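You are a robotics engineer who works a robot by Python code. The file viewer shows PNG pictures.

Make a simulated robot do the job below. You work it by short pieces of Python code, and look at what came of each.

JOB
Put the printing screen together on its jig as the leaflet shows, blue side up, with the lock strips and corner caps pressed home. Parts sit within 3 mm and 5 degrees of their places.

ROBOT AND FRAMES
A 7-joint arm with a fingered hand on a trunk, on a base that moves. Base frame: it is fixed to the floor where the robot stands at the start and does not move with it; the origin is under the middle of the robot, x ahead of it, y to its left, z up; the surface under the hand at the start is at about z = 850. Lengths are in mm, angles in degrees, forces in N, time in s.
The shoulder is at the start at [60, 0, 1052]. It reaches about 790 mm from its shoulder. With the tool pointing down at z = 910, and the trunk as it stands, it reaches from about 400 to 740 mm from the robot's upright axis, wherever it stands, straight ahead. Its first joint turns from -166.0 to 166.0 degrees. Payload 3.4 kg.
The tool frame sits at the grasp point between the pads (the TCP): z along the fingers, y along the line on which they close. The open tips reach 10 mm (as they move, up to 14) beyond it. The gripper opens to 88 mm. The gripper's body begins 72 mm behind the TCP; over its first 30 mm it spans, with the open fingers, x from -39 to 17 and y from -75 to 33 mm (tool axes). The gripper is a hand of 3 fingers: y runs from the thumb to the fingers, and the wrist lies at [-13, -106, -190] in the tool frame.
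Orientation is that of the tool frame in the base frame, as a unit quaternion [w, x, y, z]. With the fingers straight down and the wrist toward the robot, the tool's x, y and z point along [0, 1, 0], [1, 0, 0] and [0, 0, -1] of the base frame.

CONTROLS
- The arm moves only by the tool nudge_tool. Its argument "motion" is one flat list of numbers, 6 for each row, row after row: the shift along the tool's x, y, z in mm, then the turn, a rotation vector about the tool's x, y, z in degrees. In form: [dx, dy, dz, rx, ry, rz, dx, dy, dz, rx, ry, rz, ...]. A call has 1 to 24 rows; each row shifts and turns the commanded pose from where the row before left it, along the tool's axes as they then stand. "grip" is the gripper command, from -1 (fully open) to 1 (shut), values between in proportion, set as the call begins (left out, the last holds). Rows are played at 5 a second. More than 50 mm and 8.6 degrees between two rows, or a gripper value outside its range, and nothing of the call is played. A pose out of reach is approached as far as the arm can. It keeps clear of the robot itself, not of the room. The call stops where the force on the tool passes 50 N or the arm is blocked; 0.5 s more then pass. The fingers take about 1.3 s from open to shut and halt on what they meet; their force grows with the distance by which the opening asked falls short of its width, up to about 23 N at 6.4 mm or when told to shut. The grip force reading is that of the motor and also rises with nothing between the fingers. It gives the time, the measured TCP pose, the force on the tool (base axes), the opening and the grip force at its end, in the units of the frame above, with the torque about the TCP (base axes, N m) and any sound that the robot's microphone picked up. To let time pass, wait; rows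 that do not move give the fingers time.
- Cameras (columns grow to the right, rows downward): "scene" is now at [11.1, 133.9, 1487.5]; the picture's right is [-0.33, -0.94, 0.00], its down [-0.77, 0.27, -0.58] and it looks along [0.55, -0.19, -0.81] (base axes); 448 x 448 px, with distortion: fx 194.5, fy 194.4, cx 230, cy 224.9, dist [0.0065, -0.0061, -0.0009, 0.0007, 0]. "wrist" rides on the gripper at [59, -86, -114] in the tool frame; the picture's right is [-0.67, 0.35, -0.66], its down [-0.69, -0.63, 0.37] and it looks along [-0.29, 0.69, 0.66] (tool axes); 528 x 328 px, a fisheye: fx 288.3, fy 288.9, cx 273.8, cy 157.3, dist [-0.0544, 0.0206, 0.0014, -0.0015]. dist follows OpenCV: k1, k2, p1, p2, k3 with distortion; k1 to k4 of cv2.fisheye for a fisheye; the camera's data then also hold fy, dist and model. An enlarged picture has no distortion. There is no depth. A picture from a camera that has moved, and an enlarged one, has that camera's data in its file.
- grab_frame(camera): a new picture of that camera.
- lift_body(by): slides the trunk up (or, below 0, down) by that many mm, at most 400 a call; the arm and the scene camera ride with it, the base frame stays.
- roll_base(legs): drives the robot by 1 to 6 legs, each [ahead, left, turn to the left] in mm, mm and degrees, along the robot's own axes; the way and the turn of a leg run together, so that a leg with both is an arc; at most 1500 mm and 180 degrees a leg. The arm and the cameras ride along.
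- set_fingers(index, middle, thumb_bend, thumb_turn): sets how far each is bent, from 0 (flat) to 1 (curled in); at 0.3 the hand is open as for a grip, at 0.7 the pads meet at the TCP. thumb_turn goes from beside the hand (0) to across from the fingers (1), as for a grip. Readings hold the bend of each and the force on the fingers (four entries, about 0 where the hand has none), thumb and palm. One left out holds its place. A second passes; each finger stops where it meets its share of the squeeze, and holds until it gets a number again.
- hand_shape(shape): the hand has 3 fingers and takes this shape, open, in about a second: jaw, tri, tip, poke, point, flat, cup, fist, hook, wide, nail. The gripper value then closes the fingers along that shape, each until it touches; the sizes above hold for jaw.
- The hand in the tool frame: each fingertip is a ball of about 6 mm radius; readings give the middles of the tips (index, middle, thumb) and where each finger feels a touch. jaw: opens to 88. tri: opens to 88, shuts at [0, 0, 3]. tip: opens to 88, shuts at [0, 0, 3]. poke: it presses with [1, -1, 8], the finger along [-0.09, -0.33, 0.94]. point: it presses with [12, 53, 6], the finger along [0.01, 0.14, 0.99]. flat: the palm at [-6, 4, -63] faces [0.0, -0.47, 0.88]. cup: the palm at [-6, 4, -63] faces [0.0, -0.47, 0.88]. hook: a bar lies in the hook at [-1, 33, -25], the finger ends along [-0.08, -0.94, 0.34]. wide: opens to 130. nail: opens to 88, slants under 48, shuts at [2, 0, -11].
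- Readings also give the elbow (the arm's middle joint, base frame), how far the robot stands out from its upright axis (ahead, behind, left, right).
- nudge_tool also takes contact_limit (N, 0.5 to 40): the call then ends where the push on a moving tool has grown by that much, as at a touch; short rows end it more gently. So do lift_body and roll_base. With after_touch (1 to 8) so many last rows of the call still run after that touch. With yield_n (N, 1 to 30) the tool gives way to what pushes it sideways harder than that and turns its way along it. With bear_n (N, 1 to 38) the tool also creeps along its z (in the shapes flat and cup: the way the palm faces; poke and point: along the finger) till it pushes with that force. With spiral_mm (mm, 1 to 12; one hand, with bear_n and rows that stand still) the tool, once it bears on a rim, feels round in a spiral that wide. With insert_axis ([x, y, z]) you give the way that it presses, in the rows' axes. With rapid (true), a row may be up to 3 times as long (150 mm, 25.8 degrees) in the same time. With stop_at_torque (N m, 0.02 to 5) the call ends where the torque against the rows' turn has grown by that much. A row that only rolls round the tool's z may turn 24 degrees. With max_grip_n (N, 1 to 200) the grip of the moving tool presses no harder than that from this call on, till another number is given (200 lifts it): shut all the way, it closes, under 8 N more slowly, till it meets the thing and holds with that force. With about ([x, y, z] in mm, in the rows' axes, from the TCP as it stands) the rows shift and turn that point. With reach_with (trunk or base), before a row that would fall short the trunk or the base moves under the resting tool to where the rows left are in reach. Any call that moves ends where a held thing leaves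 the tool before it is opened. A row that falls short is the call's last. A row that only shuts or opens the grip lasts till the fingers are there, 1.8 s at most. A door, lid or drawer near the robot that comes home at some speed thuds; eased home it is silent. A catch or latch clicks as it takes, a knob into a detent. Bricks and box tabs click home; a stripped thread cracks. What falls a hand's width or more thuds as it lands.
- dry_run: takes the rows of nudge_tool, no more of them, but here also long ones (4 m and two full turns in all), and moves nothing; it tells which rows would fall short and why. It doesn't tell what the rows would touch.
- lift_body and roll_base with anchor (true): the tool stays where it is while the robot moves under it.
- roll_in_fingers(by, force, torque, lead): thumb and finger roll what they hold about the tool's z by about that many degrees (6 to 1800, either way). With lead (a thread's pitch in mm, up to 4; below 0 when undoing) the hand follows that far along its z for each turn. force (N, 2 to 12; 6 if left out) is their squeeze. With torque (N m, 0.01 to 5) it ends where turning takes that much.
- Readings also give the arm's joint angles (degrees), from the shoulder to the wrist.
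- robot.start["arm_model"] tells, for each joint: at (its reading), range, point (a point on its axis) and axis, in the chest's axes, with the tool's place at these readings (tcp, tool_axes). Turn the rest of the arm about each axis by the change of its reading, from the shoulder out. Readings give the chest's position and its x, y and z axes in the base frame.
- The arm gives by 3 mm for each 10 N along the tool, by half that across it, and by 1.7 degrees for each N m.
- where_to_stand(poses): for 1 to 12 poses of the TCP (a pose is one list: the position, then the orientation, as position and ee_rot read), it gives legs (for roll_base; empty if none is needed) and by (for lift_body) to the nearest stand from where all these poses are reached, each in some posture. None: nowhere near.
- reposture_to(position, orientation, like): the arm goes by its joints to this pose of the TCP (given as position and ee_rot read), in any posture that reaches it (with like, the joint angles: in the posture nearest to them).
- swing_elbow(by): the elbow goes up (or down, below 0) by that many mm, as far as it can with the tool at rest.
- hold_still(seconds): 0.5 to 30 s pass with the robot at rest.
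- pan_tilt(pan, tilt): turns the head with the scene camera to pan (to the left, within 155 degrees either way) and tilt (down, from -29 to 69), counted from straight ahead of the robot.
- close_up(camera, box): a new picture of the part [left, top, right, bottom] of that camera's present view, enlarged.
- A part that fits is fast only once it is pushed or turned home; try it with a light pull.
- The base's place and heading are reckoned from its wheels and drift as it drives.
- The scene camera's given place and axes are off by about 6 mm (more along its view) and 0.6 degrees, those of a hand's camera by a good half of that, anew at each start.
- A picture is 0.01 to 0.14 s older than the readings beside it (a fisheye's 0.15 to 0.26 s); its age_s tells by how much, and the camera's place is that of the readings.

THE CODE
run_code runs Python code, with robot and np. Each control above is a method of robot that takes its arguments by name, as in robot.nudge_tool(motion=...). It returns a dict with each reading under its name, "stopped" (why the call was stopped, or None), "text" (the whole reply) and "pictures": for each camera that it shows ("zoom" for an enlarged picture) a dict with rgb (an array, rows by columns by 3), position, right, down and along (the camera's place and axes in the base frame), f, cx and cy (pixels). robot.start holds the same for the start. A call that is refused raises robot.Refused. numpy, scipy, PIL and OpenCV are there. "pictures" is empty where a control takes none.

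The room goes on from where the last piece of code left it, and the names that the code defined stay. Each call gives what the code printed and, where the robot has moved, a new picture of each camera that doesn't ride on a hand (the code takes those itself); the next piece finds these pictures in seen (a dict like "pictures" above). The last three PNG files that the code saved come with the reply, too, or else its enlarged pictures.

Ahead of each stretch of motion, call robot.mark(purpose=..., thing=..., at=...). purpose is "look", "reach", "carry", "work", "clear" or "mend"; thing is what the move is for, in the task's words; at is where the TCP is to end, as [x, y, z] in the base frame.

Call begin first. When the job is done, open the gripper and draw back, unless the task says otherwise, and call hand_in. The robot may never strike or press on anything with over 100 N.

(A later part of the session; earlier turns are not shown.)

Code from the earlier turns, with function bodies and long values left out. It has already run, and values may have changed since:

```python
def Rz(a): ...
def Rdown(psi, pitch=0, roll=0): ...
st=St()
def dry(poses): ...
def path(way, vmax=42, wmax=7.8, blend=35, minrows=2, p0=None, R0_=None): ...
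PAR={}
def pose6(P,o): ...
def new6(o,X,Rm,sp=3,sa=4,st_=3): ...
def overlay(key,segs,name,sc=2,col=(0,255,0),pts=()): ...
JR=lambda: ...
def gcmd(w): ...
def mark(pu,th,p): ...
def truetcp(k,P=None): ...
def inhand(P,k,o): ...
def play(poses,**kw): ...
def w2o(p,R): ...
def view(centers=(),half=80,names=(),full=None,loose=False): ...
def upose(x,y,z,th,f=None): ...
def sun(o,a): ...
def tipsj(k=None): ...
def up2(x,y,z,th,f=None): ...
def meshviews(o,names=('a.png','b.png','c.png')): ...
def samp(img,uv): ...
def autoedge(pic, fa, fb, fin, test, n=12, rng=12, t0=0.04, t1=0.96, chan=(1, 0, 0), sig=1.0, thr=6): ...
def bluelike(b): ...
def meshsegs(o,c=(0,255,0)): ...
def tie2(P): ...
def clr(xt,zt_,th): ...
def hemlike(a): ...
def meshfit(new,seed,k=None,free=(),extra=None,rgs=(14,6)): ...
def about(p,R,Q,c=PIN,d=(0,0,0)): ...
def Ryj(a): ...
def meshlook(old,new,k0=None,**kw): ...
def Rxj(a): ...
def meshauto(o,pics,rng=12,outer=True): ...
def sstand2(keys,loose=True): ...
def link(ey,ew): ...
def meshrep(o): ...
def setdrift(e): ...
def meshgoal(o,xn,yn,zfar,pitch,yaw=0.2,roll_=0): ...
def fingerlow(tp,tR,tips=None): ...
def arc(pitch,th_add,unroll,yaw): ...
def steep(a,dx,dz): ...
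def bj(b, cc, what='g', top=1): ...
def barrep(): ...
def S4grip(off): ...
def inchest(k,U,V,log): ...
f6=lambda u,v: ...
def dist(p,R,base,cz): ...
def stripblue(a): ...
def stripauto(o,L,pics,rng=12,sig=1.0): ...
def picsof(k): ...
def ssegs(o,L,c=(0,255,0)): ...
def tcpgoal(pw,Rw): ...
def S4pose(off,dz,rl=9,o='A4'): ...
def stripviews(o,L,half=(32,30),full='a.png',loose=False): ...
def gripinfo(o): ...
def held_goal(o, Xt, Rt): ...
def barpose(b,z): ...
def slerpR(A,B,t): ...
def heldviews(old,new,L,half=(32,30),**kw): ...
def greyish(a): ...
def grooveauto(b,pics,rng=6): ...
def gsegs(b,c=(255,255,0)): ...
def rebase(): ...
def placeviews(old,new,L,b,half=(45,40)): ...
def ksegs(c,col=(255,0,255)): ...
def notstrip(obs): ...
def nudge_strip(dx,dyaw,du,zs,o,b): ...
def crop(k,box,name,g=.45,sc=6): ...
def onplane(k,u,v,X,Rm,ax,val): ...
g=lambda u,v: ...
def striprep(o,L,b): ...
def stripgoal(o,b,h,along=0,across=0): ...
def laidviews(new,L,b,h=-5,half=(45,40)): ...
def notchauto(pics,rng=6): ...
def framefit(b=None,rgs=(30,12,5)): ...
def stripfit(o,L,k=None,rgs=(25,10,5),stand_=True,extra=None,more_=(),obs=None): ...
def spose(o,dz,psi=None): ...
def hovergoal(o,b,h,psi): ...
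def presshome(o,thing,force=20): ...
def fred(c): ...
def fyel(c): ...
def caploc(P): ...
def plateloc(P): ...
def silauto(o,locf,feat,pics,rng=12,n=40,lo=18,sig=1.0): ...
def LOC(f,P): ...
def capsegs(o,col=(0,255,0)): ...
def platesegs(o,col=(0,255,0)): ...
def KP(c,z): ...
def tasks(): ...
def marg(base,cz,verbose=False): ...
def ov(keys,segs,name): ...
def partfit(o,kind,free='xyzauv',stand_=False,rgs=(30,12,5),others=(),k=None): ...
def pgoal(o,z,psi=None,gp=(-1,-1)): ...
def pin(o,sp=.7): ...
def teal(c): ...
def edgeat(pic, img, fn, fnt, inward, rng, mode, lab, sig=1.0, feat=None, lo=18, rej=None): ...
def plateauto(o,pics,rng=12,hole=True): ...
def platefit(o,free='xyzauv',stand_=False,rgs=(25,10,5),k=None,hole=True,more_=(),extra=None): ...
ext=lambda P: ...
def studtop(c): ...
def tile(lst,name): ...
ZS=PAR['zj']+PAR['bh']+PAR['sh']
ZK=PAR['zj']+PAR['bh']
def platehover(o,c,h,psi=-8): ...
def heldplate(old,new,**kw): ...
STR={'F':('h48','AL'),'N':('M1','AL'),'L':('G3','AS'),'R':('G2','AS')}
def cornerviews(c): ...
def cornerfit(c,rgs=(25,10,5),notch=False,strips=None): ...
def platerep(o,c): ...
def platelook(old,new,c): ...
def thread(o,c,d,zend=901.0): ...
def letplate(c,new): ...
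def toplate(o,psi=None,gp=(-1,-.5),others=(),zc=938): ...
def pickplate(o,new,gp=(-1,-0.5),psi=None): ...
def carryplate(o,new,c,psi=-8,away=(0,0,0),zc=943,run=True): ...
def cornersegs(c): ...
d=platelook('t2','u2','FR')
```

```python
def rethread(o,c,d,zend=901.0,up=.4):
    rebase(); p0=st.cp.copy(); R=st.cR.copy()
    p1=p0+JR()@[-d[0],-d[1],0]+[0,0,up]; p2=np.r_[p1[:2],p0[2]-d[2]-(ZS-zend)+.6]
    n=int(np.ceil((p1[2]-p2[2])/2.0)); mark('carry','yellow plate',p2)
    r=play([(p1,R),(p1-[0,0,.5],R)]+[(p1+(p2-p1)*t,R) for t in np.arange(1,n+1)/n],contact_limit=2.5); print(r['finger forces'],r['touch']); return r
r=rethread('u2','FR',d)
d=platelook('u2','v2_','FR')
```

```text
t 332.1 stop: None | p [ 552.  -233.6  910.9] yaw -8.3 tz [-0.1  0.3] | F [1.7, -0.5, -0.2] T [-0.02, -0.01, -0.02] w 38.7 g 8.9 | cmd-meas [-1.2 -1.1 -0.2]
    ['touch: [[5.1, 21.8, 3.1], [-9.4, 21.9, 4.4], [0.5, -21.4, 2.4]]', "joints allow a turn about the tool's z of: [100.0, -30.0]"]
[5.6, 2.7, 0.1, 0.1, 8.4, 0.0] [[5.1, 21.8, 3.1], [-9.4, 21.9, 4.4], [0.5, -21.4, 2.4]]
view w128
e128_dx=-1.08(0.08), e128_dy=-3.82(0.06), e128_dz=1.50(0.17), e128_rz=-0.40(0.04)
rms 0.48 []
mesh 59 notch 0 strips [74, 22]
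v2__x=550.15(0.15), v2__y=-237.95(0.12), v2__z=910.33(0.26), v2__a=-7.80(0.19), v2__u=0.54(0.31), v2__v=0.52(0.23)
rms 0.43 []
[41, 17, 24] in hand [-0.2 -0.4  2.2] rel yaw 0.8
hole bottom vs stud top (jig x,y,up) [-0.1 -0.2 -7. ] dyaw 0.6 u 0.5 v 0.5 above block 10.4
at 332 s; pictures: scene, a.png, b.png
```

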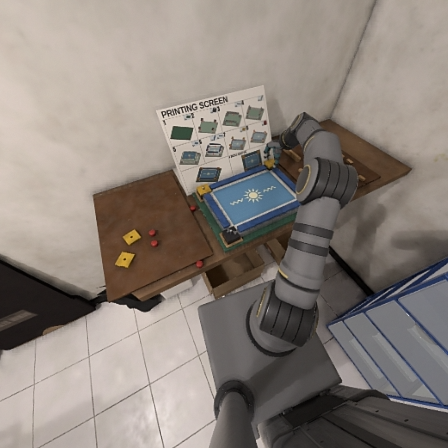

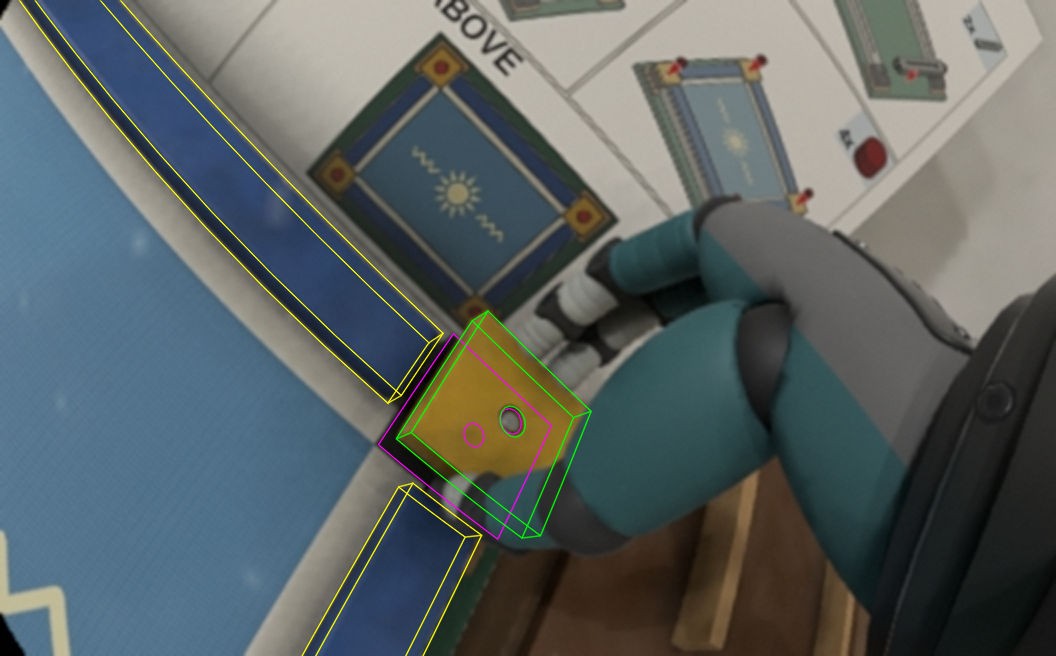

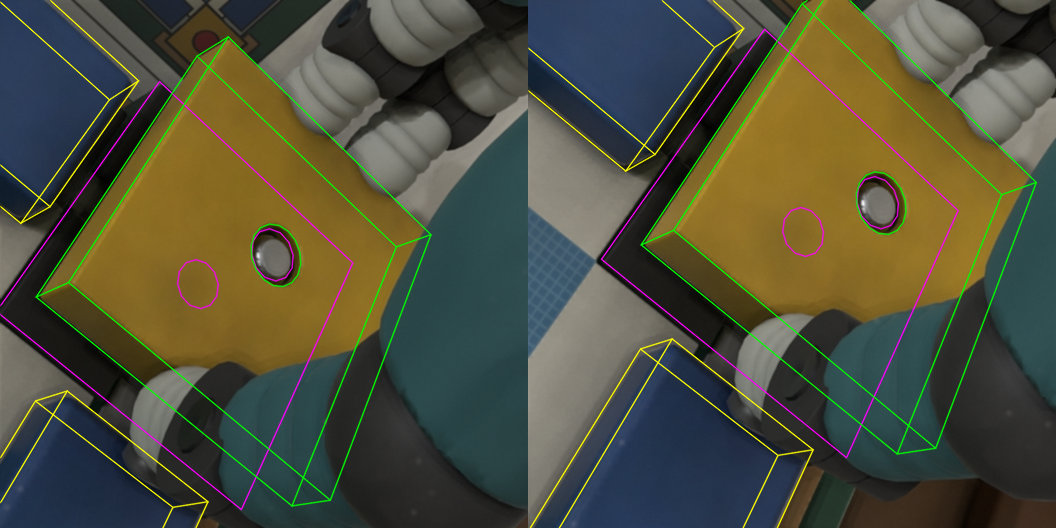

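```python
def letplate(c,new,dz=.8):
    rebase(); mark('clear','yellow plate',st.cp+[0,0,30])
    play([(st.cp+[0,0,dz],st.cR)]*2,grip=gcmd(58))
    new6(new,KP(c,ZK+PAR['pt']),Rz(PAR['k'+c+'_a']),sp=1,sa=5,st_=2)
    k=view([pose6(PAR,new)[0]],half=[62]); cornerviews(c); cornerfit(c); platefit(new,hole=False); d=platerep(new,c)
    overlay(k,cornersegs(c),'a.png'); ov([k+'a'],platesegs(new),'b.png')
letplate('FR','PFR',-.8)
```

```text
t 333.9 stop: None | p [ 551.7 -233.2  910.5] yaw -8.3 tz [-0.1  0.3] | F [0.3, -0.6, 0.0] T [-0.01, 0.0, 0.03] w 58.0 g 0.0 | cmd-meas [-1.2 -1.6  1.2]
    ['touch: [-, -, [3.8, -41.1, 8.6]]', "joints allow a turn about the tool's z of: [110.0, -30.0]"]
view w129
e129_dx=-1.60(0.09), e129_dy=-3.86(0.07), e129_dz=-0.16(0.20), e129_rz=-0.42(0.04)
rms 0.36 []
mesh 63 notch 0 strips [67, 7]
PFR_x=549.69(0.14), PFR_y=-237.64(0.11), PFR_z=900.62(0.26), PFR_a=170.47(0.11), PFR_u=0.05(0.22), PFR_v=0.23(0.23)
rms 0.53 [('w129a', 'autoPFR', [-3.3, 0.0]), ('w129b', 'autoPFR', [-3.7, 0.0]), ('w129c', 'autoPFR', [2.9, 0.0])]
[60, 31, 0] in hand [-0.2 -0.6  9.9] rel yaw -0.9
hole bottom vs stud top (jig x,y,up) [ -0.5  -0.  -16.8] dyaw -1.2 u 0.1 v 0.2 above block 0.7
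at 334 s; pictures: scene, a.png, b.png
```

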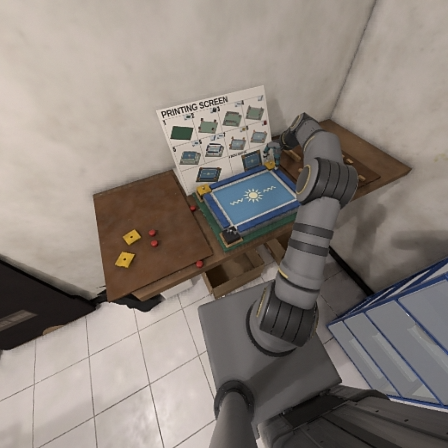

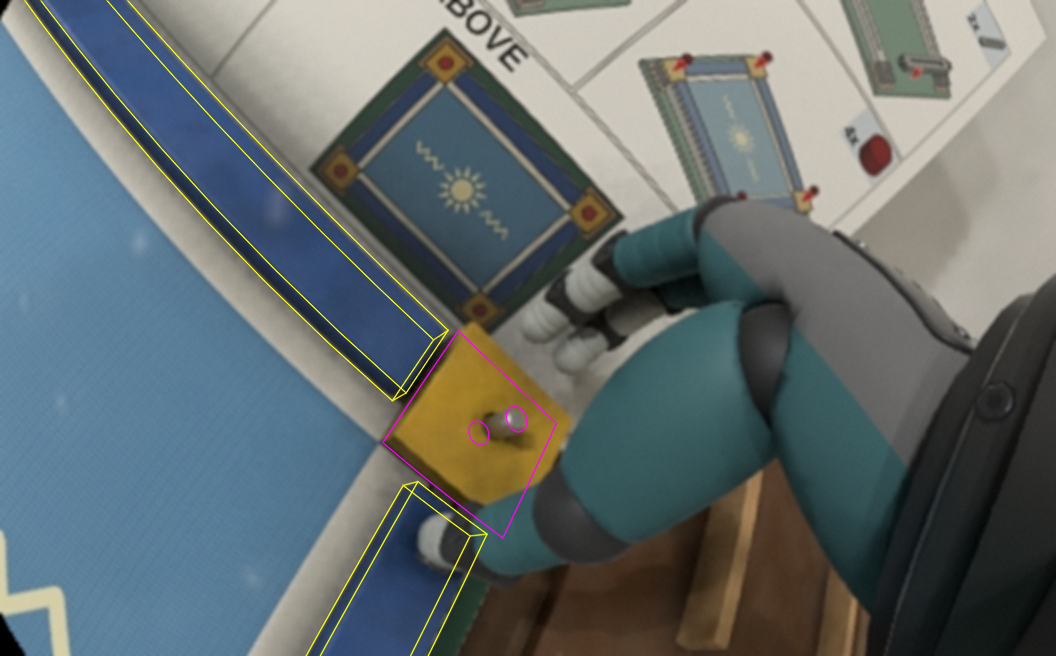

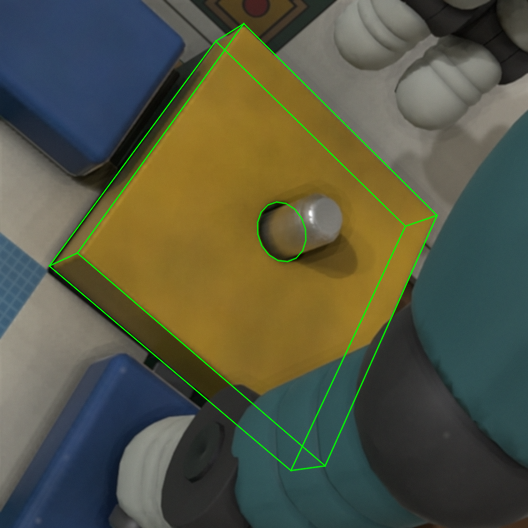

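```python
toplate('q3',others=('c2','c3','q4'))
```

```text
every row is in reach
t 338.8 stop: None | p [568.  361.1 892.7] yaw 9.5 tz [-0.2  0.1] | F [0.5, 0.7, 0.3] T [-0.01, 0.01, -0.03] w 58.5 g 0.0 | cmd-meas [ 1.8 -1.6 -0.7]
    ["joints allow a turn about the tool's z of: [100.0, -120.0]"]
[-26.0, 22.0, 20.2, 100.3, -39.4, 28.3, 47.4]
view w130
e130_dx=2.51(0.65), e130_dy=-5.00(0.69), e130_dz=-0.45(0.28), q3_x=572.44(0.64), q3_y=355.69(0.68), q3_z=866.62(0.20), q3_a=8.59(0.16)
rms 0.25 []
[30, 15, 12] in hand [-0.1  2.  26.1] rel yaw -0.6
tips in part frame [[31.9, 5.7, 22.1], [33.0, -8.8, 22.2], [-38.1, -0.4, 22.6]]
at 339 s; pictures: scene, a.png, b.png
```

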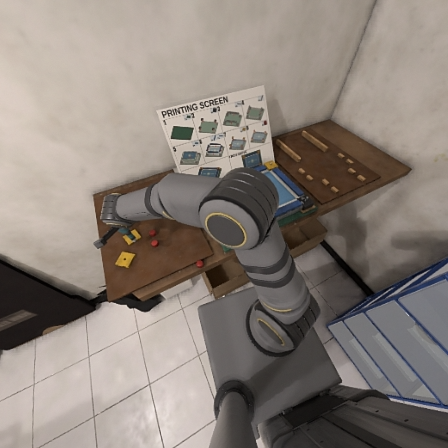

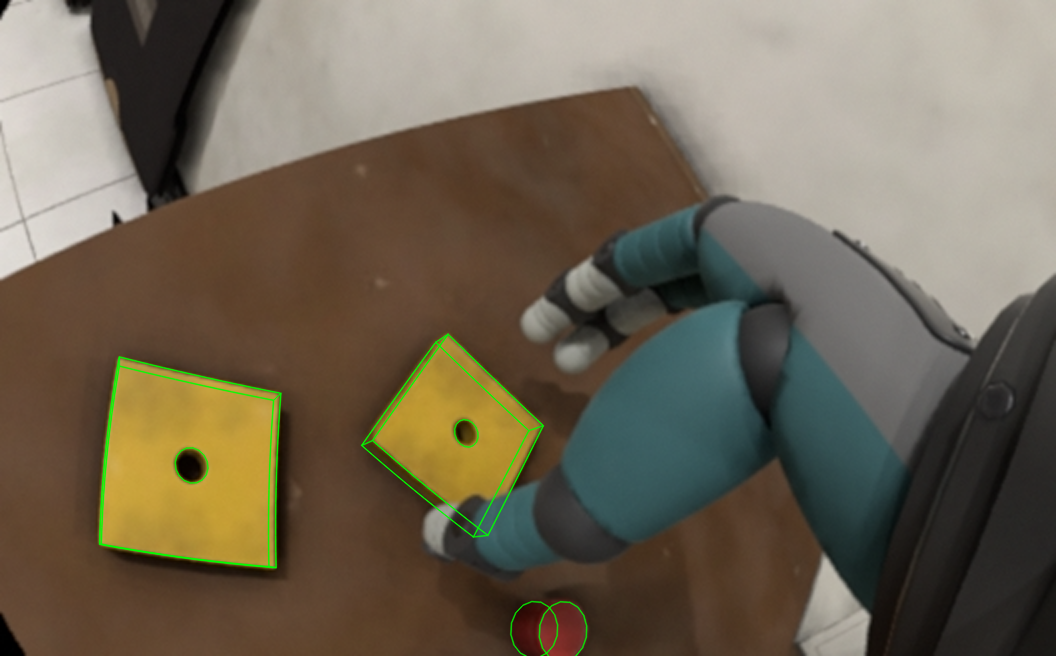

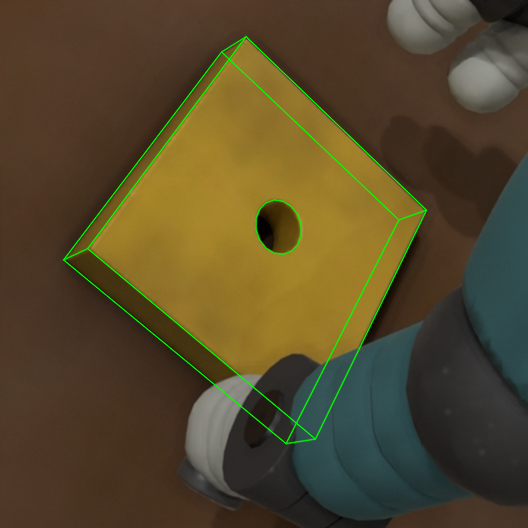

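```python
pickplate('q3','r3')
carryplate('r3','t3','NR',run=False)
```

```text
[  2.2   1.3 -20.7]
t 341.2 stop: stopped in row 7: the force on the tool changed by as much as was asked; the commanded pose now lies on the row's line, as far along as the tool got | p [571.7 360.7 869.9] yaw 8.9 tz [-0.2 -0. ] | F [0.5, 0.6, 0.4] T [0.01, -0.01, 0.03] w 58.5 g 0.0 | cmd-meas [-1.9 -0.9 -0.7]
    ["joints allow a turn about the tool's z of: [100.0, -120.0]", "stopped in row 7: the force on the tool changed by as much as was asked; the commanded pose now lies on the row's line, as far along as the tool got"]
Traceback (most recent call last):
  File "code252", line 1, in <module>
    pickplate('q3','r3')
    ~~~~~~~~~^^^^^^^^^^^
  File "code246", line 8, in pickplate
    r=play(ps,contact_limit=2.5); print(r['finger forces'],r['touch'])
                                                           ~^^^^^^^^^
KeyError: 'touch'
at 341 s; pictures: scene
```

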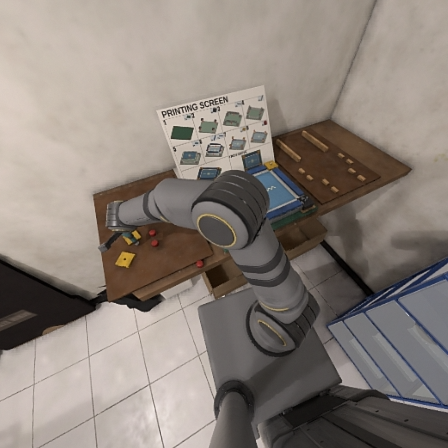

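```python
pin('q3',.3); k=view([pose6(PAR,'q3')[0]],half=[62]); platefit('q3','xyza',True); gripinfo('q3'); print(st.last['finger forces'])
```

```text
view w131
e131_dx=2.63(0.33), e131_dy=-4.46(0.30), e131_dz=-0.88(0.28), q3_x=572.45(0.30), q3_y=355.74(0.30), q3_z=866.63(0.20), q3_a=8.58(0.16)
rms 0.21 []
[23, 14, 14] in hand [-0.3 -1.6  2.4] rel yaw -0.1
tips in part frame [[35.5, 5.7, -1.6], [36.7, -8.6, -0.4], [-34.6, 0.2, -1.1]]
[0.1, 0.2, 0.1, 0.1, 0.0, 0.0]
at 341 s; pictures: 1103_zoom.png
```

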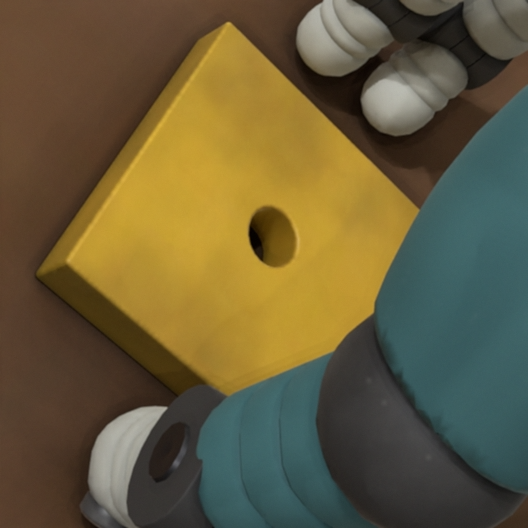

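```python
def pickplate(o,new,gp=(-1,-0.5),psi=None,down=True):
    rebase()
    if down:
        p1,Rg=pgoal(o,872,psi,gp); p2,_=pgoal(o,866,psi,gp); print(p1-st.cp)
        ps=path([(p1,Rg)],vmax=12)+[(p1+(p2-p1)*t,Rg) for t in (.25,.5,.75,1)]
        t=dry(ps)
        if 'every row' not in t: print(t); return
        mark('reach','yellow plate',p1-[0,0,3])
        r=play(ps,contact_limit=2.5); print(r['finger forces'],r.get('touch'))
        if st.p[2]>872: print('stopped high'); return
    r=play([(st.cp-[0,0,.3],st.cR)],grip=1,max_grip_n=9); print(r['fingertips'],r['finger forces'])
    X,Rm=pose6(PAR,o); new6(new,X,Rm,sp=3,sa=3,st_=2)
    k=view([X],half=[62],full='a.png'); platefit(new); gripinfo(new); ov([k+'a'],platesegs(new),'b.png')
    return inhand(PAR,k,new)[0][2]<3.1 and 37<r['gripper_width']<43
if pickplate('q3','r3',down=False): d=carryplate('r3','t3','NR')
```

```text
t 342.6 stop: None | p [570.5 360.8 869.7] yaw 8.9 tz [-0.2  0.1] | F [0.3, -0.3, 0.3] T [0.02, 0.01, -0.02] w 39.4 g 9.2 | cmd-meas [ 0.6 -1.4 -1. ]
    ['touch: [[5.5, 22.1, 4.2], [-9.4, 20.7, 2.6], [0.4, -23.0, 3.0]]', "joints allow a turn about the tool's z of: [100.0, -120.0]"]
[[4.8, 24.9, 2.6], [-9.1, 24.4, 2.9], [-0.9, -27.0, 2.5]] [4.4, 2.2, 0.0, 0.0, 5.9, 0.1]
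view w132
r3_x=571.15(0.23), r3_y=357.00(0.09), r3_z=866.47(0.33), r3_a=8.47(0.18), r3_u=0.05(0.33), r3_v=-0.11(0.30)
rms 0.31 []
[22, 13, 13] in hand [-0.6 -1.9  2.8] rel yaw -0.2
tips in part frame [[26.8, 5.5, 0.1], [26.3, -8.4, -0.2], [-25.1, -0.4, 0.5]]
22 every row is in reach
t 348.3 stop: None | p [ 331.7 -203.1  925.6] yaw -7.4 tz [-0.3 -0.3] | F [0.5, -0.7, 0.5] T [0.0, 0.0, -0.01] w 38.5 g 8.6 | cmd-meas [ 2.  -2.  -0.4]
    ['touch: [[5.3, 21.5, 4.1], [-9.6, 21.6, 2.9], [0.3, -22.9, 2.0]]', "joints allow a turn about the tool's z of: [30.0, -130.0]"]
[10.2, 13.8, -48.7, 109.4, 54.2, 57.1, -94.4] [5.2, 3.2, 0.1, 0.0, 8.5, 0.0]
view w133
e133_dx=-2.40(0.08), e133_dy=-2.63(0.06), e133_dz=-1.25(0.17), e133_rz=-0.44(0.02)
rms 0.66 [('w133e', 'autoG2', [-3.5, 0.0]), ('w133g', 'autoG2', [3.5, 0.0]), ('w133g', 'autoG2', [3.8, 0.0]), ('w133g', 'autoG2', [4.0, 0.0]), ('w133g', 'autoG2', [4.3, 0.0]), ('w133g', 'autoG2', [4.6, 0.0])]
mesh 87 notch 0 strips [97, 37]
t3_x=329.01(0.14), t3_y=-206.76(0.10), t3_z=922.14(0.23), t3_a=-8.30(0.16), t3_u=0.33(0.26), t3_v=0.38(0.21)
rms 0.31 []
[41, 24, 27] in hand [-0.8 -1.1  2.1] rel yaw -0.4
hole bottom vs stud top (jig x,y,up) [-3.   0.3  4.8] dyaw -0.4 u 0.3 v 0.4 above block 22.2
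at 348 s; pictures: scene, a.png, b.png
```

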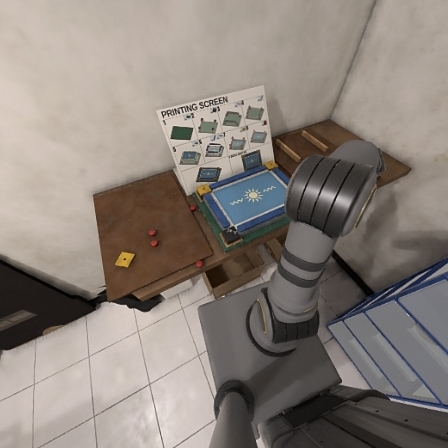

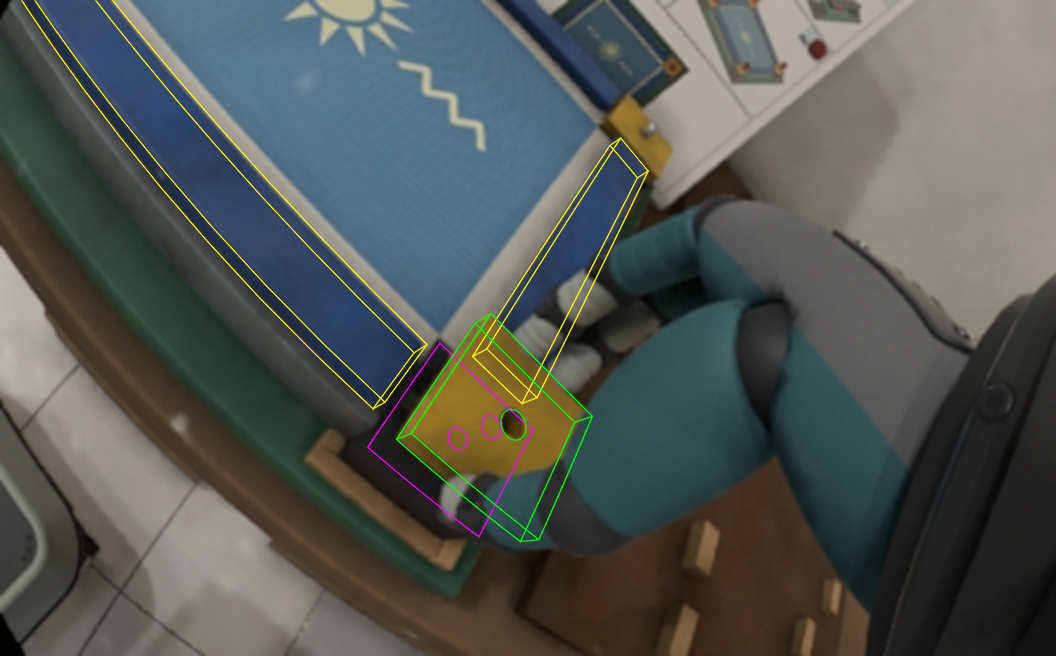

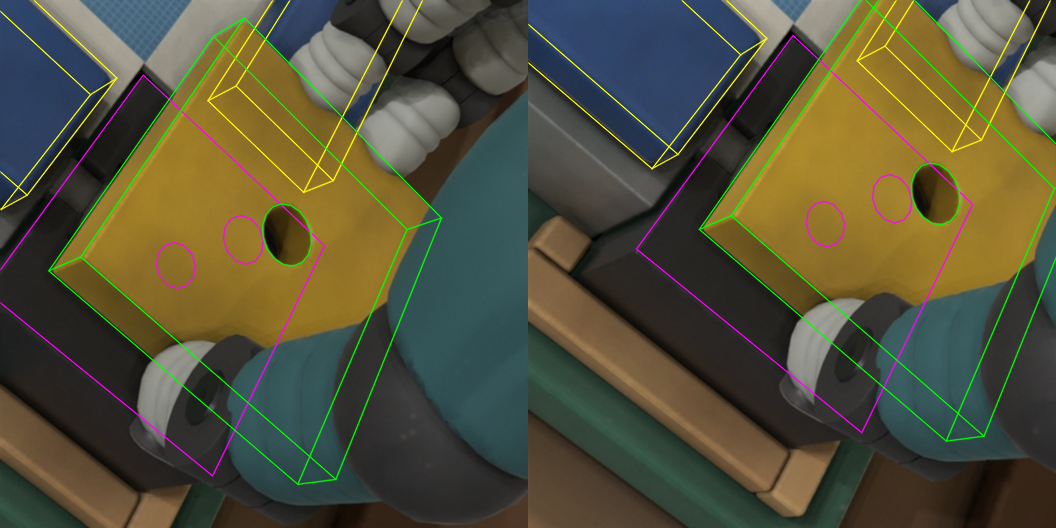

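```python
def nudge(d,o=None,c=None,h=1.5,thing='yellow plate'):
    rebase(); R=st.cR if o is None else Rz(-((PAR[o+'_a']-PAR['k'+c+'_a']+45)%90-45))@st.cR
    p=st.cp+JR()@[-d[0],-d[1],0]+[0,0,h-d[2]]; mark('carry',thing,p)
    return play([(st.cp*.35+p*.65,R),(p,R)],contact_limit=2.5)
def thread(o,c,d,zend=901.5):
    rebase(); p0=st.cp.copy(); R=st.cR.copy()
    p1=p0+JR()@[-d[0],-d[1],0]+[0,0,-.5]; p2=np.r_[p1[:2],p0[2]-d[2]-(ZS-zend)]
    n=int(np.ceil((p1[2]-p2[2])/2.2)); mark('carry','yellow plate',p2)
    r=play([(p1,R)]+[(p1+(p2-p1)*t,R) for t in np.arange(1,n+1)/n],contact_limit=2.5); print(r['finger forces'],r.get('touch')); return r
nudge(d,'t3','NR',1.8)
d=platelook('t3','u3','NR')
if np.hypot(*d[:2])<1.6:
    thread('u3','NR',d*[.8,.8,1]); d=platelook('u3','v3_','NR')
```

```text
t 349.0 stop: None | p [ 336.7 -203.4  923. ] yaw -7.0 tz [-0.3 -0.1] | F [-0.1, 0.2, -1.0] T [0.01, -0.01, 0.0] w 38.5 g 9.4 | cmd-meas [-3.8 -1.5 -1.7]
    ['touch: [[5.2, 21.0, 3.7], [-10.0, 20.7, 3.3], [0.3, -23.4, 1.6]]', "joints allow a turn about the tool's z of: [30.0, -130.0]"]
view w134
e134_dx=-3.24(0.08), e134_dy=-1.39(0.06), e134_dz=-1.18(0.16), e134_rz=-0.81(0.02)
rms 0.72 [('w134a', 'autoG2', [-4.4, 0.0]), ('w134b', 'autoG2', [-4.7, 0.0]), ('w134g', 'autoG2', [3.8, 0.0]), ('w134g', 'autoG2', [4.1, 0.0]), ('w134g', 'autoG2', [4.3, 0.0]), ('w134g', 'autoG2', [4.6, 0.0]), ('w134g', 'autoG2', [4.9, 0.0])]
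mesh 92 notch 0 strips [102, 34]
u3_x=342.23(0.44), u3_y=-211.03(0.22), u3_z=908.67(0.46), u3_a=-9.21(0.21), u3_u=0.49(0.30), u3_v=3.41(0.44)
rms 0.74 [('w134a', 'autou3', [3.2, 0.0]), ('w134a', 'autou3', [-4.2, 0.0]), ('w134b', 'autou3', [-4.0, 0.0])]
[37, 21, 4] in hand [-4.2 10.  13.4] rel yaw -1.4
hole bottom vs stud top (jig x,y,up) [10.3 -2.  -8.7] dyaw -1.3 u 0.5 v 3.4 above block 8.8
at 349 s; pictures: scene, a.png, b.png
```

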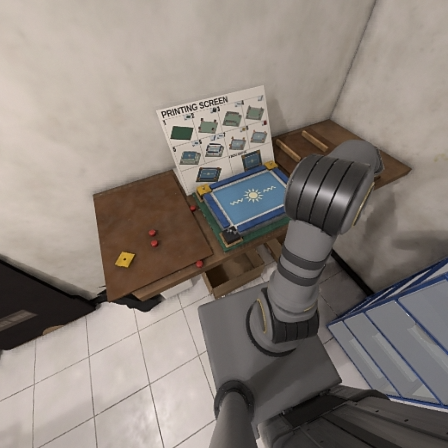

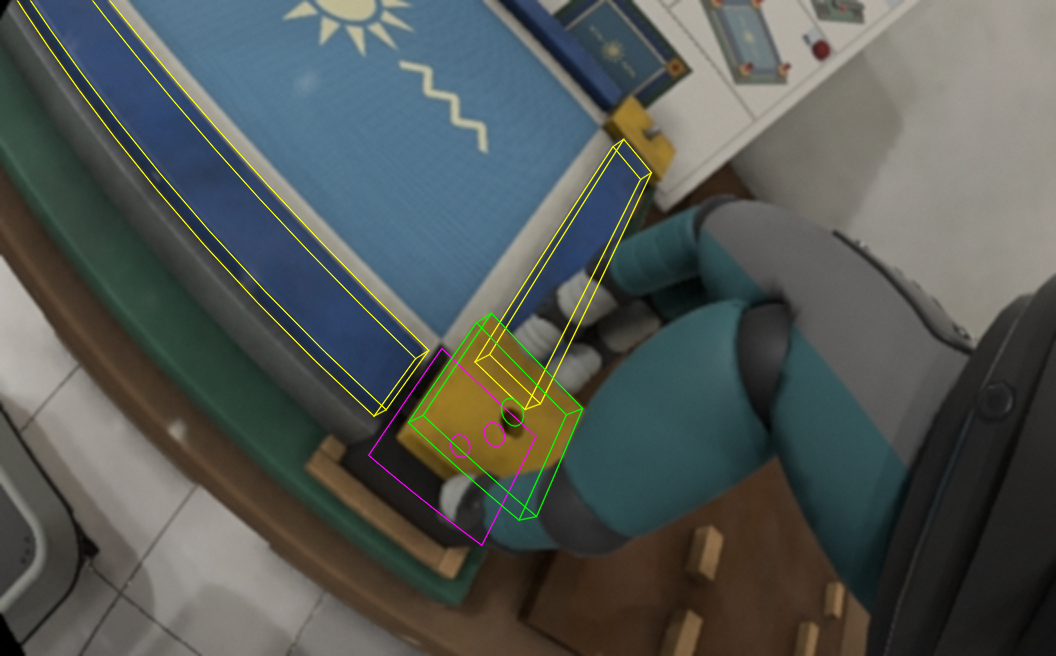

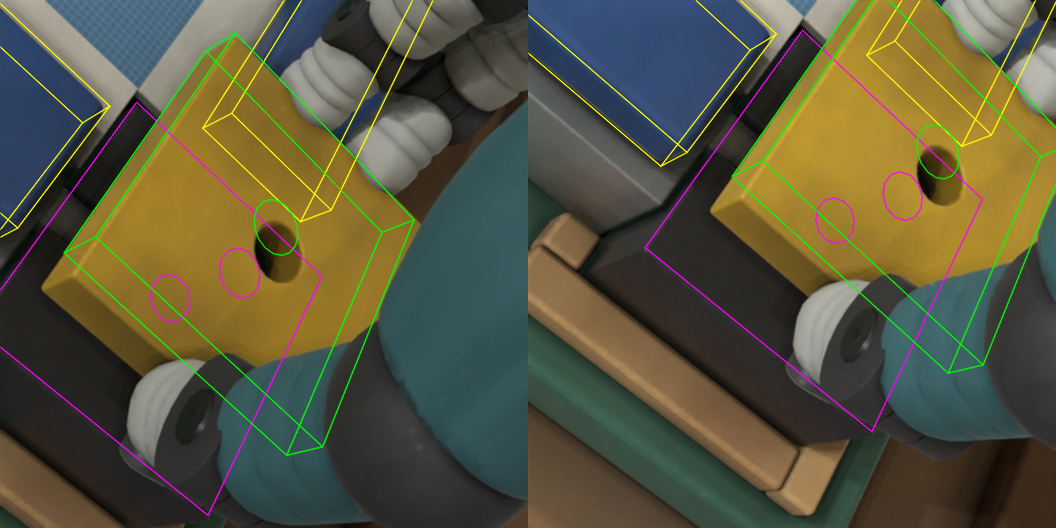

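```python
def reinit(kold,old,new):
    a,A=inhand(PAR,kold,old); tp,tR=truetcp(st.k); new6(new,tp+tR@a,tR@A,sp=2,sa=3,st_=2)
def platelook(old,new,c):
    ko=st.k; k=heldplate(old,new); cornerviews(c); cornerfit(c); reinit(ko,old,new); platefit(new,rgs=(14,8,5)); d=platerep(new,c)
    overlay(k,cornersegs(c)+platesegs(new),'a.png'); ov([k+'a',k+'b'],cornersegs(c)+platesegs(new),'b.png'); return d
reinit('w133','t3','u3'); platefit('u3',rgs=(14,8,5)); d=platerep('u3','NR'); ov([st.k+'a',st.k+'b'],cornersegs('NR')+platesegs('u3'),'b.png')
```

```text
u3_x=331.89(0.15), u3_y=-206.26(0.11), u3_z=919.74(0.23), u3_a=-8.27(0.14), u3_u=0.29(0.24), u3_v=0.30(0.23)
rms 0.33 []
[37, 26, 28] in hand [-0.9 -0.9  2.3] rel yaw -0.4
hole bottom vs stud top (jig x,y,up) [-0.2  1.2  2.4] dyaw -0.4 u 0.3 v 0.3 above block 19.8
at 349 s; pictures: b.png
```

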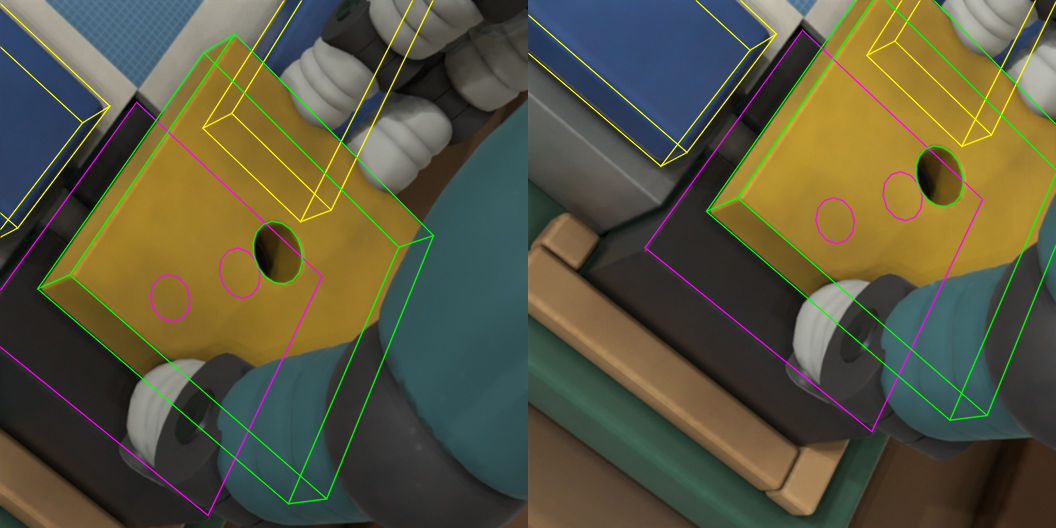

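```python
thread('u3','NR',d*[.9,.9,1]); d=platelook('u3','v3_','NR')
```

```text
t 350.3 stop: stopped in row 4: the force on the tool changed by as much as was asked; the commanded pose now lies on the row's line, as far along as the tool got | p [ 335.9 -205.6  919.8] yaw -7.0 tz [-0.3 -0.2] | F [-0.8, -0.3, 1.6] T [0.05, 0.02, 0.02] w 38.4 g 9.1 | cmd-meas [-3.2  1.  -0.7]
    ['touch: [[4.7, 21.1, 4.0], [-9.6, 21.1, 3.2], [0.1, -22.8, 2.4]]', "joints allow a turn about the tool's z of: [30.0, -120.0]", "stopped in row 4: the force on the tool changed by as much as was asked; the commanded pose now lies on the row's line, as far along as the tool got"]
[5.3, 3.5, 0.1, 0.1, 9.1, 0.0] [[4.7, 21.1, 4.0], [-9.6, 21.1, 3.2], [0.1, -22.8, 2.4]]
view w135
e135_dx=-1.46(0.08), e135_dy=-2.32(0.06), e135_dz=-0.89(0.16), e135_rz=-0.37(0.02)
rms 0.66 [('w135b', 'autoG2', [-4.6, 0.0]), ('w135g', 'autoG2', [3.8, 0.0]), ('w135g', 'autoG2', [4.0, 0.0]), ('w135g', 'autoG2', [4.3, 0.0]), ('w135g', 'autoG2', [4.5, 0.0]), ('w135g', 'autoG2', [4.6, 0.0])]
mesh 90 notch 0 strips [98, 33]
v3__x=333.60(0.15), v3__y=-209.00(0.11), v3__z=917.59(0.24), v3__a=-8.02(0.16), v3__u=0.57(0.27), v3__v=0.56(0.22)
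rms 0.32 []
[35, 21, 27] in hand [-0.7 -1.   1.8] rel yaw -0.6
hole bottom vs stud top (jig x,y,up) [ 1.8 -1.2  0.2] dyaw -0.1 u 0.6 v 0.6 above block 17.7
at 350 s; pictures: scene, a.png, b.png
```

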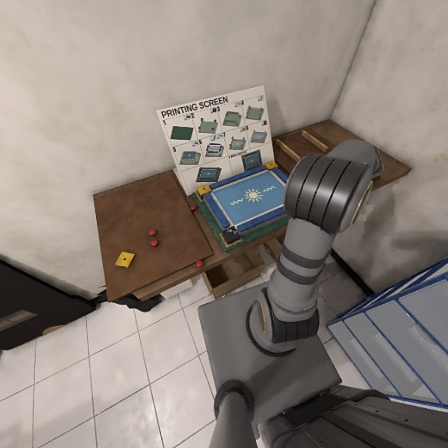

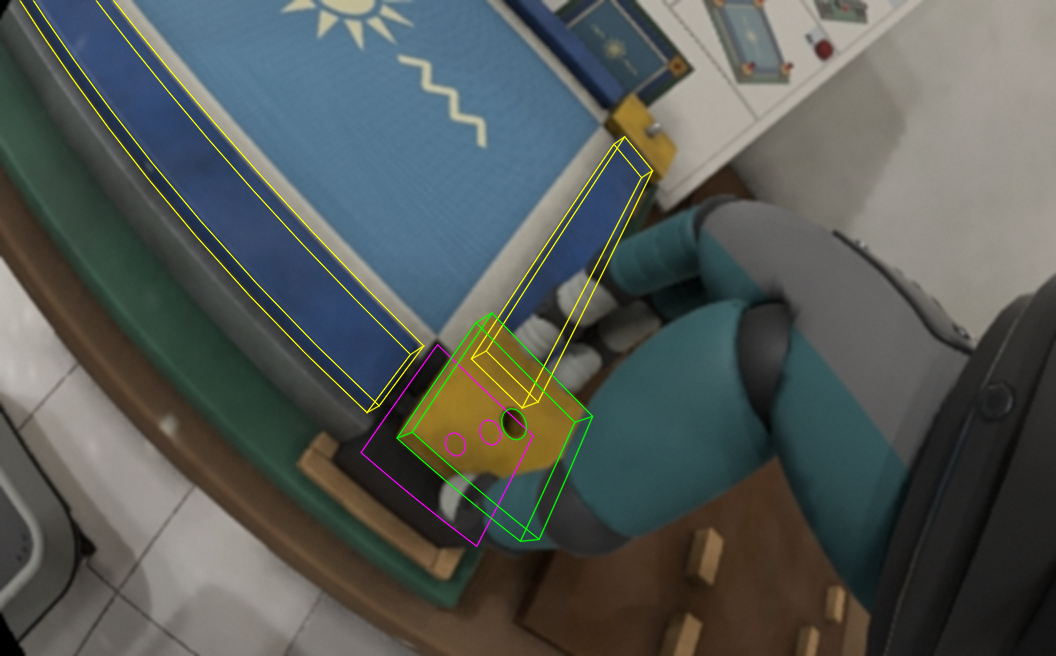

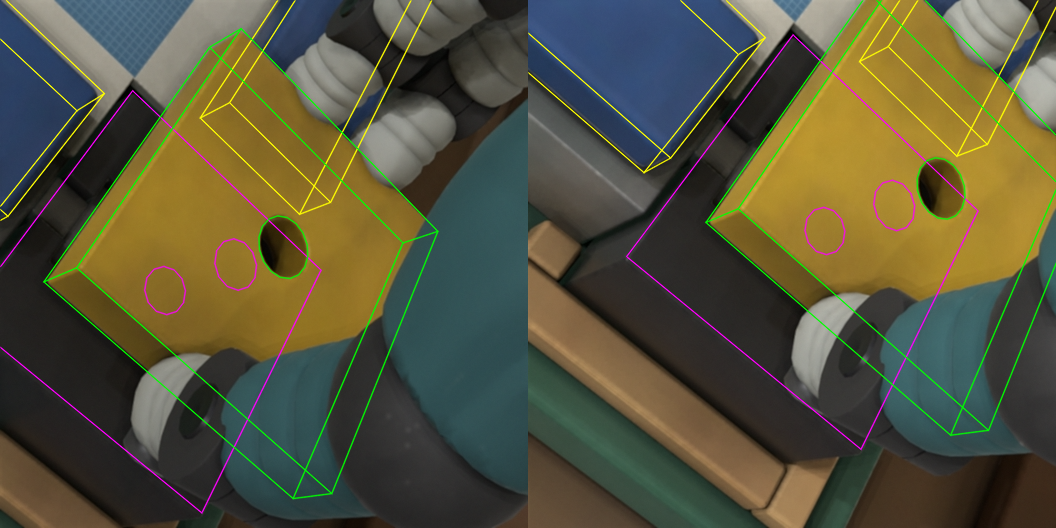

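```python
def rethread(o,c,d,zend=901.0,up=.3):
    rebase(); p0=st.cp.copy(); R=st.cR.copy()
    p1=p0+JR()@[-d[0],-d[1],0]+[0,0,up]; p2=np.r_[p1[:2],p0[2]-d[2]-(ZS-zend)+.6]
    n=int(np.ceil((p1[2]-p2[2])/2.0)); mark('carry','yellow plate',p2)
    r=play([((p0+p1)/2,R),(p1,R),(p1-[0,0,.5],R)]+[(p1+(p2-p1)*t,R) for t in np.arange(1,n+1)/n],contact_limit=2.5); print(r['finger forces'],r.get('touch')); return r
r=rethread('v3_','NR',d*[.9,.9,1])
d=platelook('v3_','x3_','NR')
```

```text
t 352.3 stop: None | p [ 335.4 -204.7  912.7] yaw -7.0 tz [-0.3 -0.2] | F [-0.3, 0.3, 1.4] T [-0.02, -0.05, -0.01] w 38.2 g 8.5 | cmd-meas [-2.4 -0.4 -1.7]
    ['touch: [[6.3, 22.9, 4.6], [-9.0, 20.8, 2.5], [0.0, -22.8, 1.7]]', "joints allow a turn about the tool's z of: [30.0, -120.0]"]
[7.2, 3.3, 0.0, 0.0, 9.2, 0.0] [[6.3, 22.9, 4.6], [-9.0, 20.8, 2.5], [0.0, -22.8, 1.7]]
view w136
e136_dx=-1.79(0.09), e136_dy=-1.72(0.06), e136_dz=0.20(0.16), e136_rz=-0.35(0.02)
rms 0.67 [('w136g', 'autoG2', [3.9, 0.0]), ('w136g', 'autoG2', [3.9, 0.0]), ('w136g', 'autoG2', [4.4, 0.0]), ('w136g', 'autoG2', [4.4, 0.0]), ('w136g', 'autoG2', [4.7, 0.0])]
mesh 84 notch 0 strips [95, 28]
x3__x=331.88(0.15), x3__y=-207.12(0.10), x3__z=910.13(0.23), x3__a=-8.09(0.13), x3__u=0.09(0.22), x3__v=0.43(0.22)
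rms 0.39 []
[43, 30, 22] in hand [-0.8 -1.   2.2] rel yaw -0.7
hole bottom vs stud top (jig x,y,up) [-0.1  0.3 -7.2] dyaw -0.2 u 0.1 v 0.4 above block 10.2
at 352 s; pictures: scene, a.png, b.png
```

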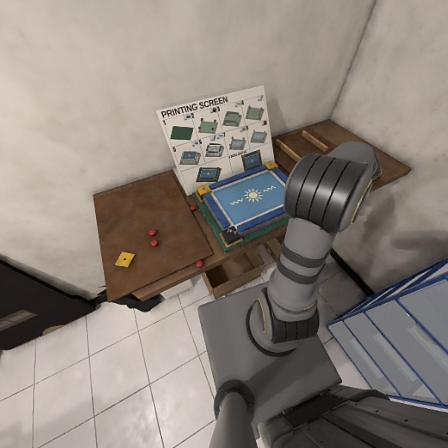

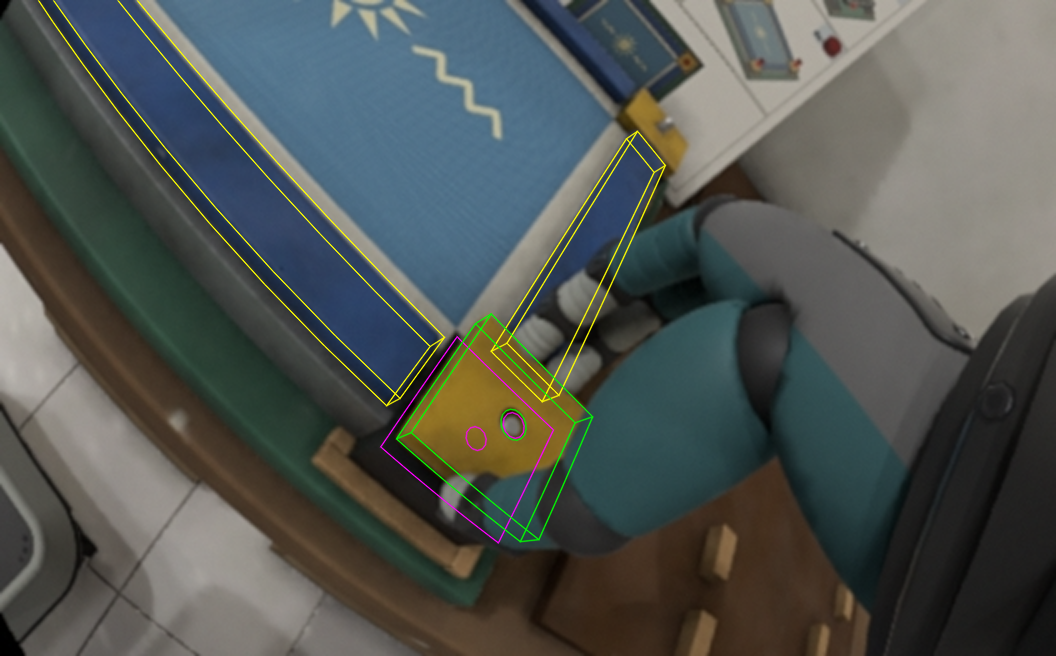

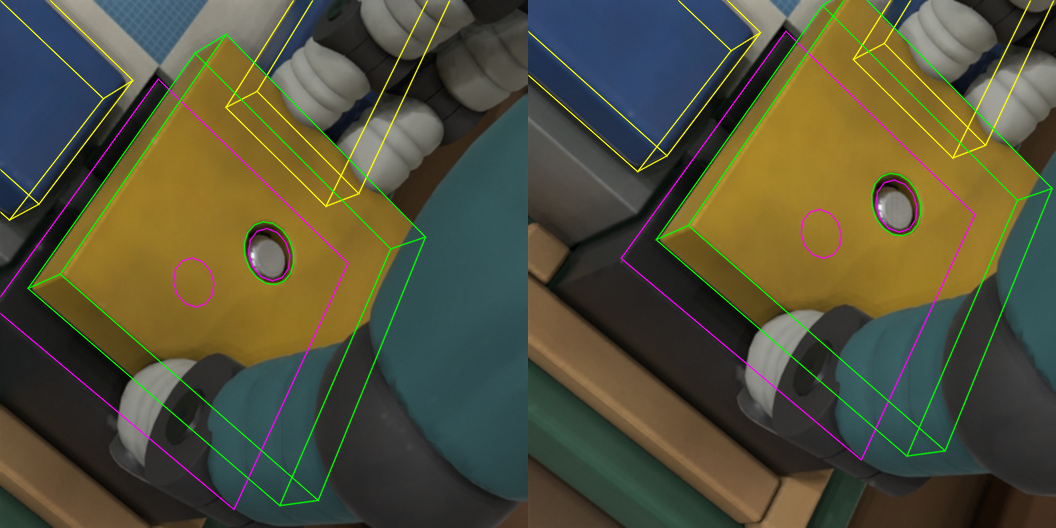

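```python
letplate('NR','PNR',.8)
rebase()
for a,b in ((42.7,82),(-47.3,-98)):
    pg,Rg=pgoal('q4',868,a); pk=KP('NL',910); Rk=Rdown(b)
    print(a,b,dry([(np.r_[st.cp[:2],938],st.cR),(np.r_[pg[:2],938],Rg),(pg,Rg),(np.r_[pg[:2],940],Rg),(np.r_[pk[:2],943],Rk),(pk,Rk)]).split('\n')[0])
```

```text
t 353.8 stop: None | p [ 335.  -204.4  912.5] yaw -7.0 tz [-0.3 -0.2] | F [-0.9, -1.1, 0.0] T [0.0, -0.02, 0.0] w 56.6 g 0.1 | cmd-meas [-2.3 -0.1  0.6]
    ["joints allow a turn about the tool's z of: [30.0, -120.0]"]
view w137
e137_dx=-1.47(0.09), e137_dy=-1.98(0.06), e137_dz=-0.67(0.15), e137_rz=-0.36(0.02)
rms 0.67 [('w137g', 'autoG2', [3.8, 0.0]), ('w137g', 'autoG2', [4.1, 0.0]), ('w137g', 'autoG2', [4.4, 0.0]), ('w137g', 'autoG2', [4.4, 0.0]), ('w137g', 'autoG2', [4.7, 0.0])]
mesh 79 notch 0 strips [95, 29]
PNR_x=331.47(0.14), PNR_y=-207.75(0.10), PNR_z=900.26(0.25), PNR_a=83.76(0.10), PNR_u=-0.36(0.22), PNR_v=0.05(0.17)
rms 0.48 [('w137a', 'autoPNR', [-6.3, 0.0])]
[64, 33, 0] in hand [-1.5 -1.2 11. ] rel yaw 1.1
hole bottom vs stud top (jig x,y,up) [ -0.3  -0.4 -17.1] dyaw 1.6 u -0.4 v 0.1 above block 0.3
42.7 82 every row is in reach
-47.3 -98 every row is in reach
at 354 s; pictures: scene, a.png, b.png
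```

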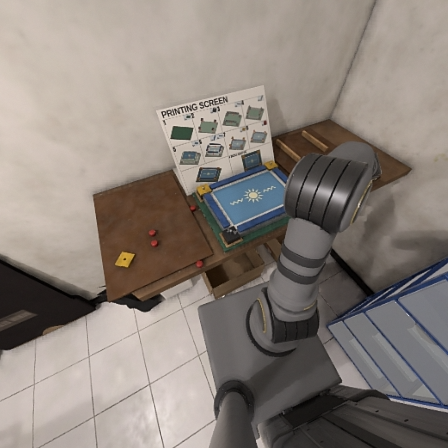

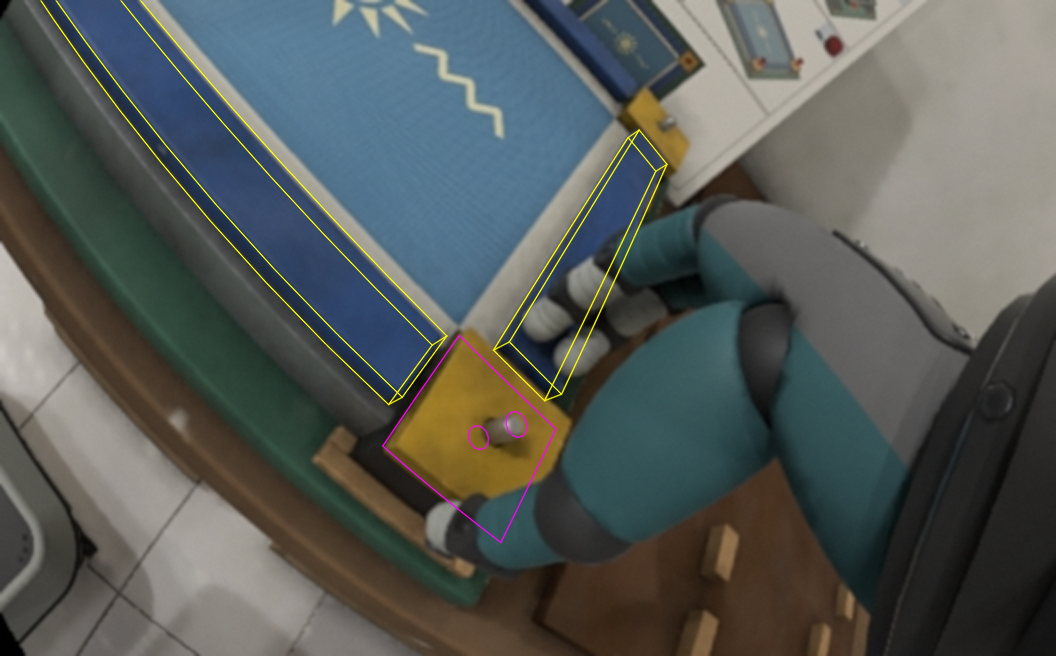

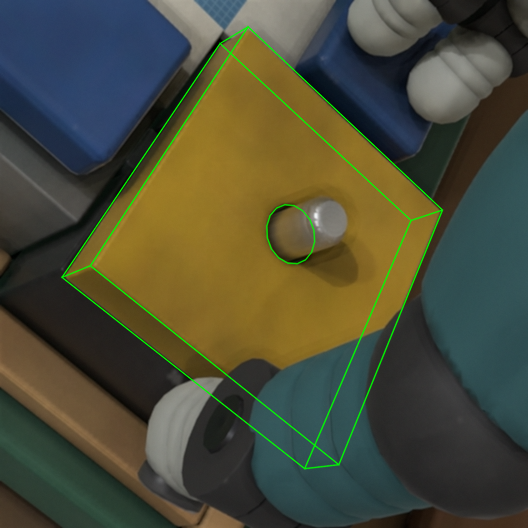

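```python
toplate('q4',psi=PAR['q4_a'],others=('c2','c3'))
```

```text
every row is in reach
t 358.8 stop: None | p [502.8 404.9 893.5] yaw 42.9 tz [ 0.2 -0.1] | F [0.3, -0.3, -0.2] T [-0.01, 0.03, 0.02] w 58.2 g 0.1 | cmd-meas [-1.7 -0.4 -1.5]
    ["joints allow a turn about the tool's z of: [0.0, -120.0]"]
[-29.7, 15.2, 16.4, 108.8, 12.2, 20.8, -24.5]
view w138
e138_dx=4.74(0.68), e138_dy=-3.14(0.64), e138_dz=-0.76(0.28), q4_x=504.30(0.67), q4_y=400.78(0.64), q4_z=866.41(0.20), q4_a=42.77(0.16)
rms 0.25 []
[29, 15, 12] in hand [ 2.  -2.9 26.7] rel yaw 0.2
tips in part frame [[37.9, 2.9, 22.9], [37.8, -11.3, 24.3], [-32.1, -1.4, 23.4]]
at 359 s; pictures: scene, a.png, b.png
```

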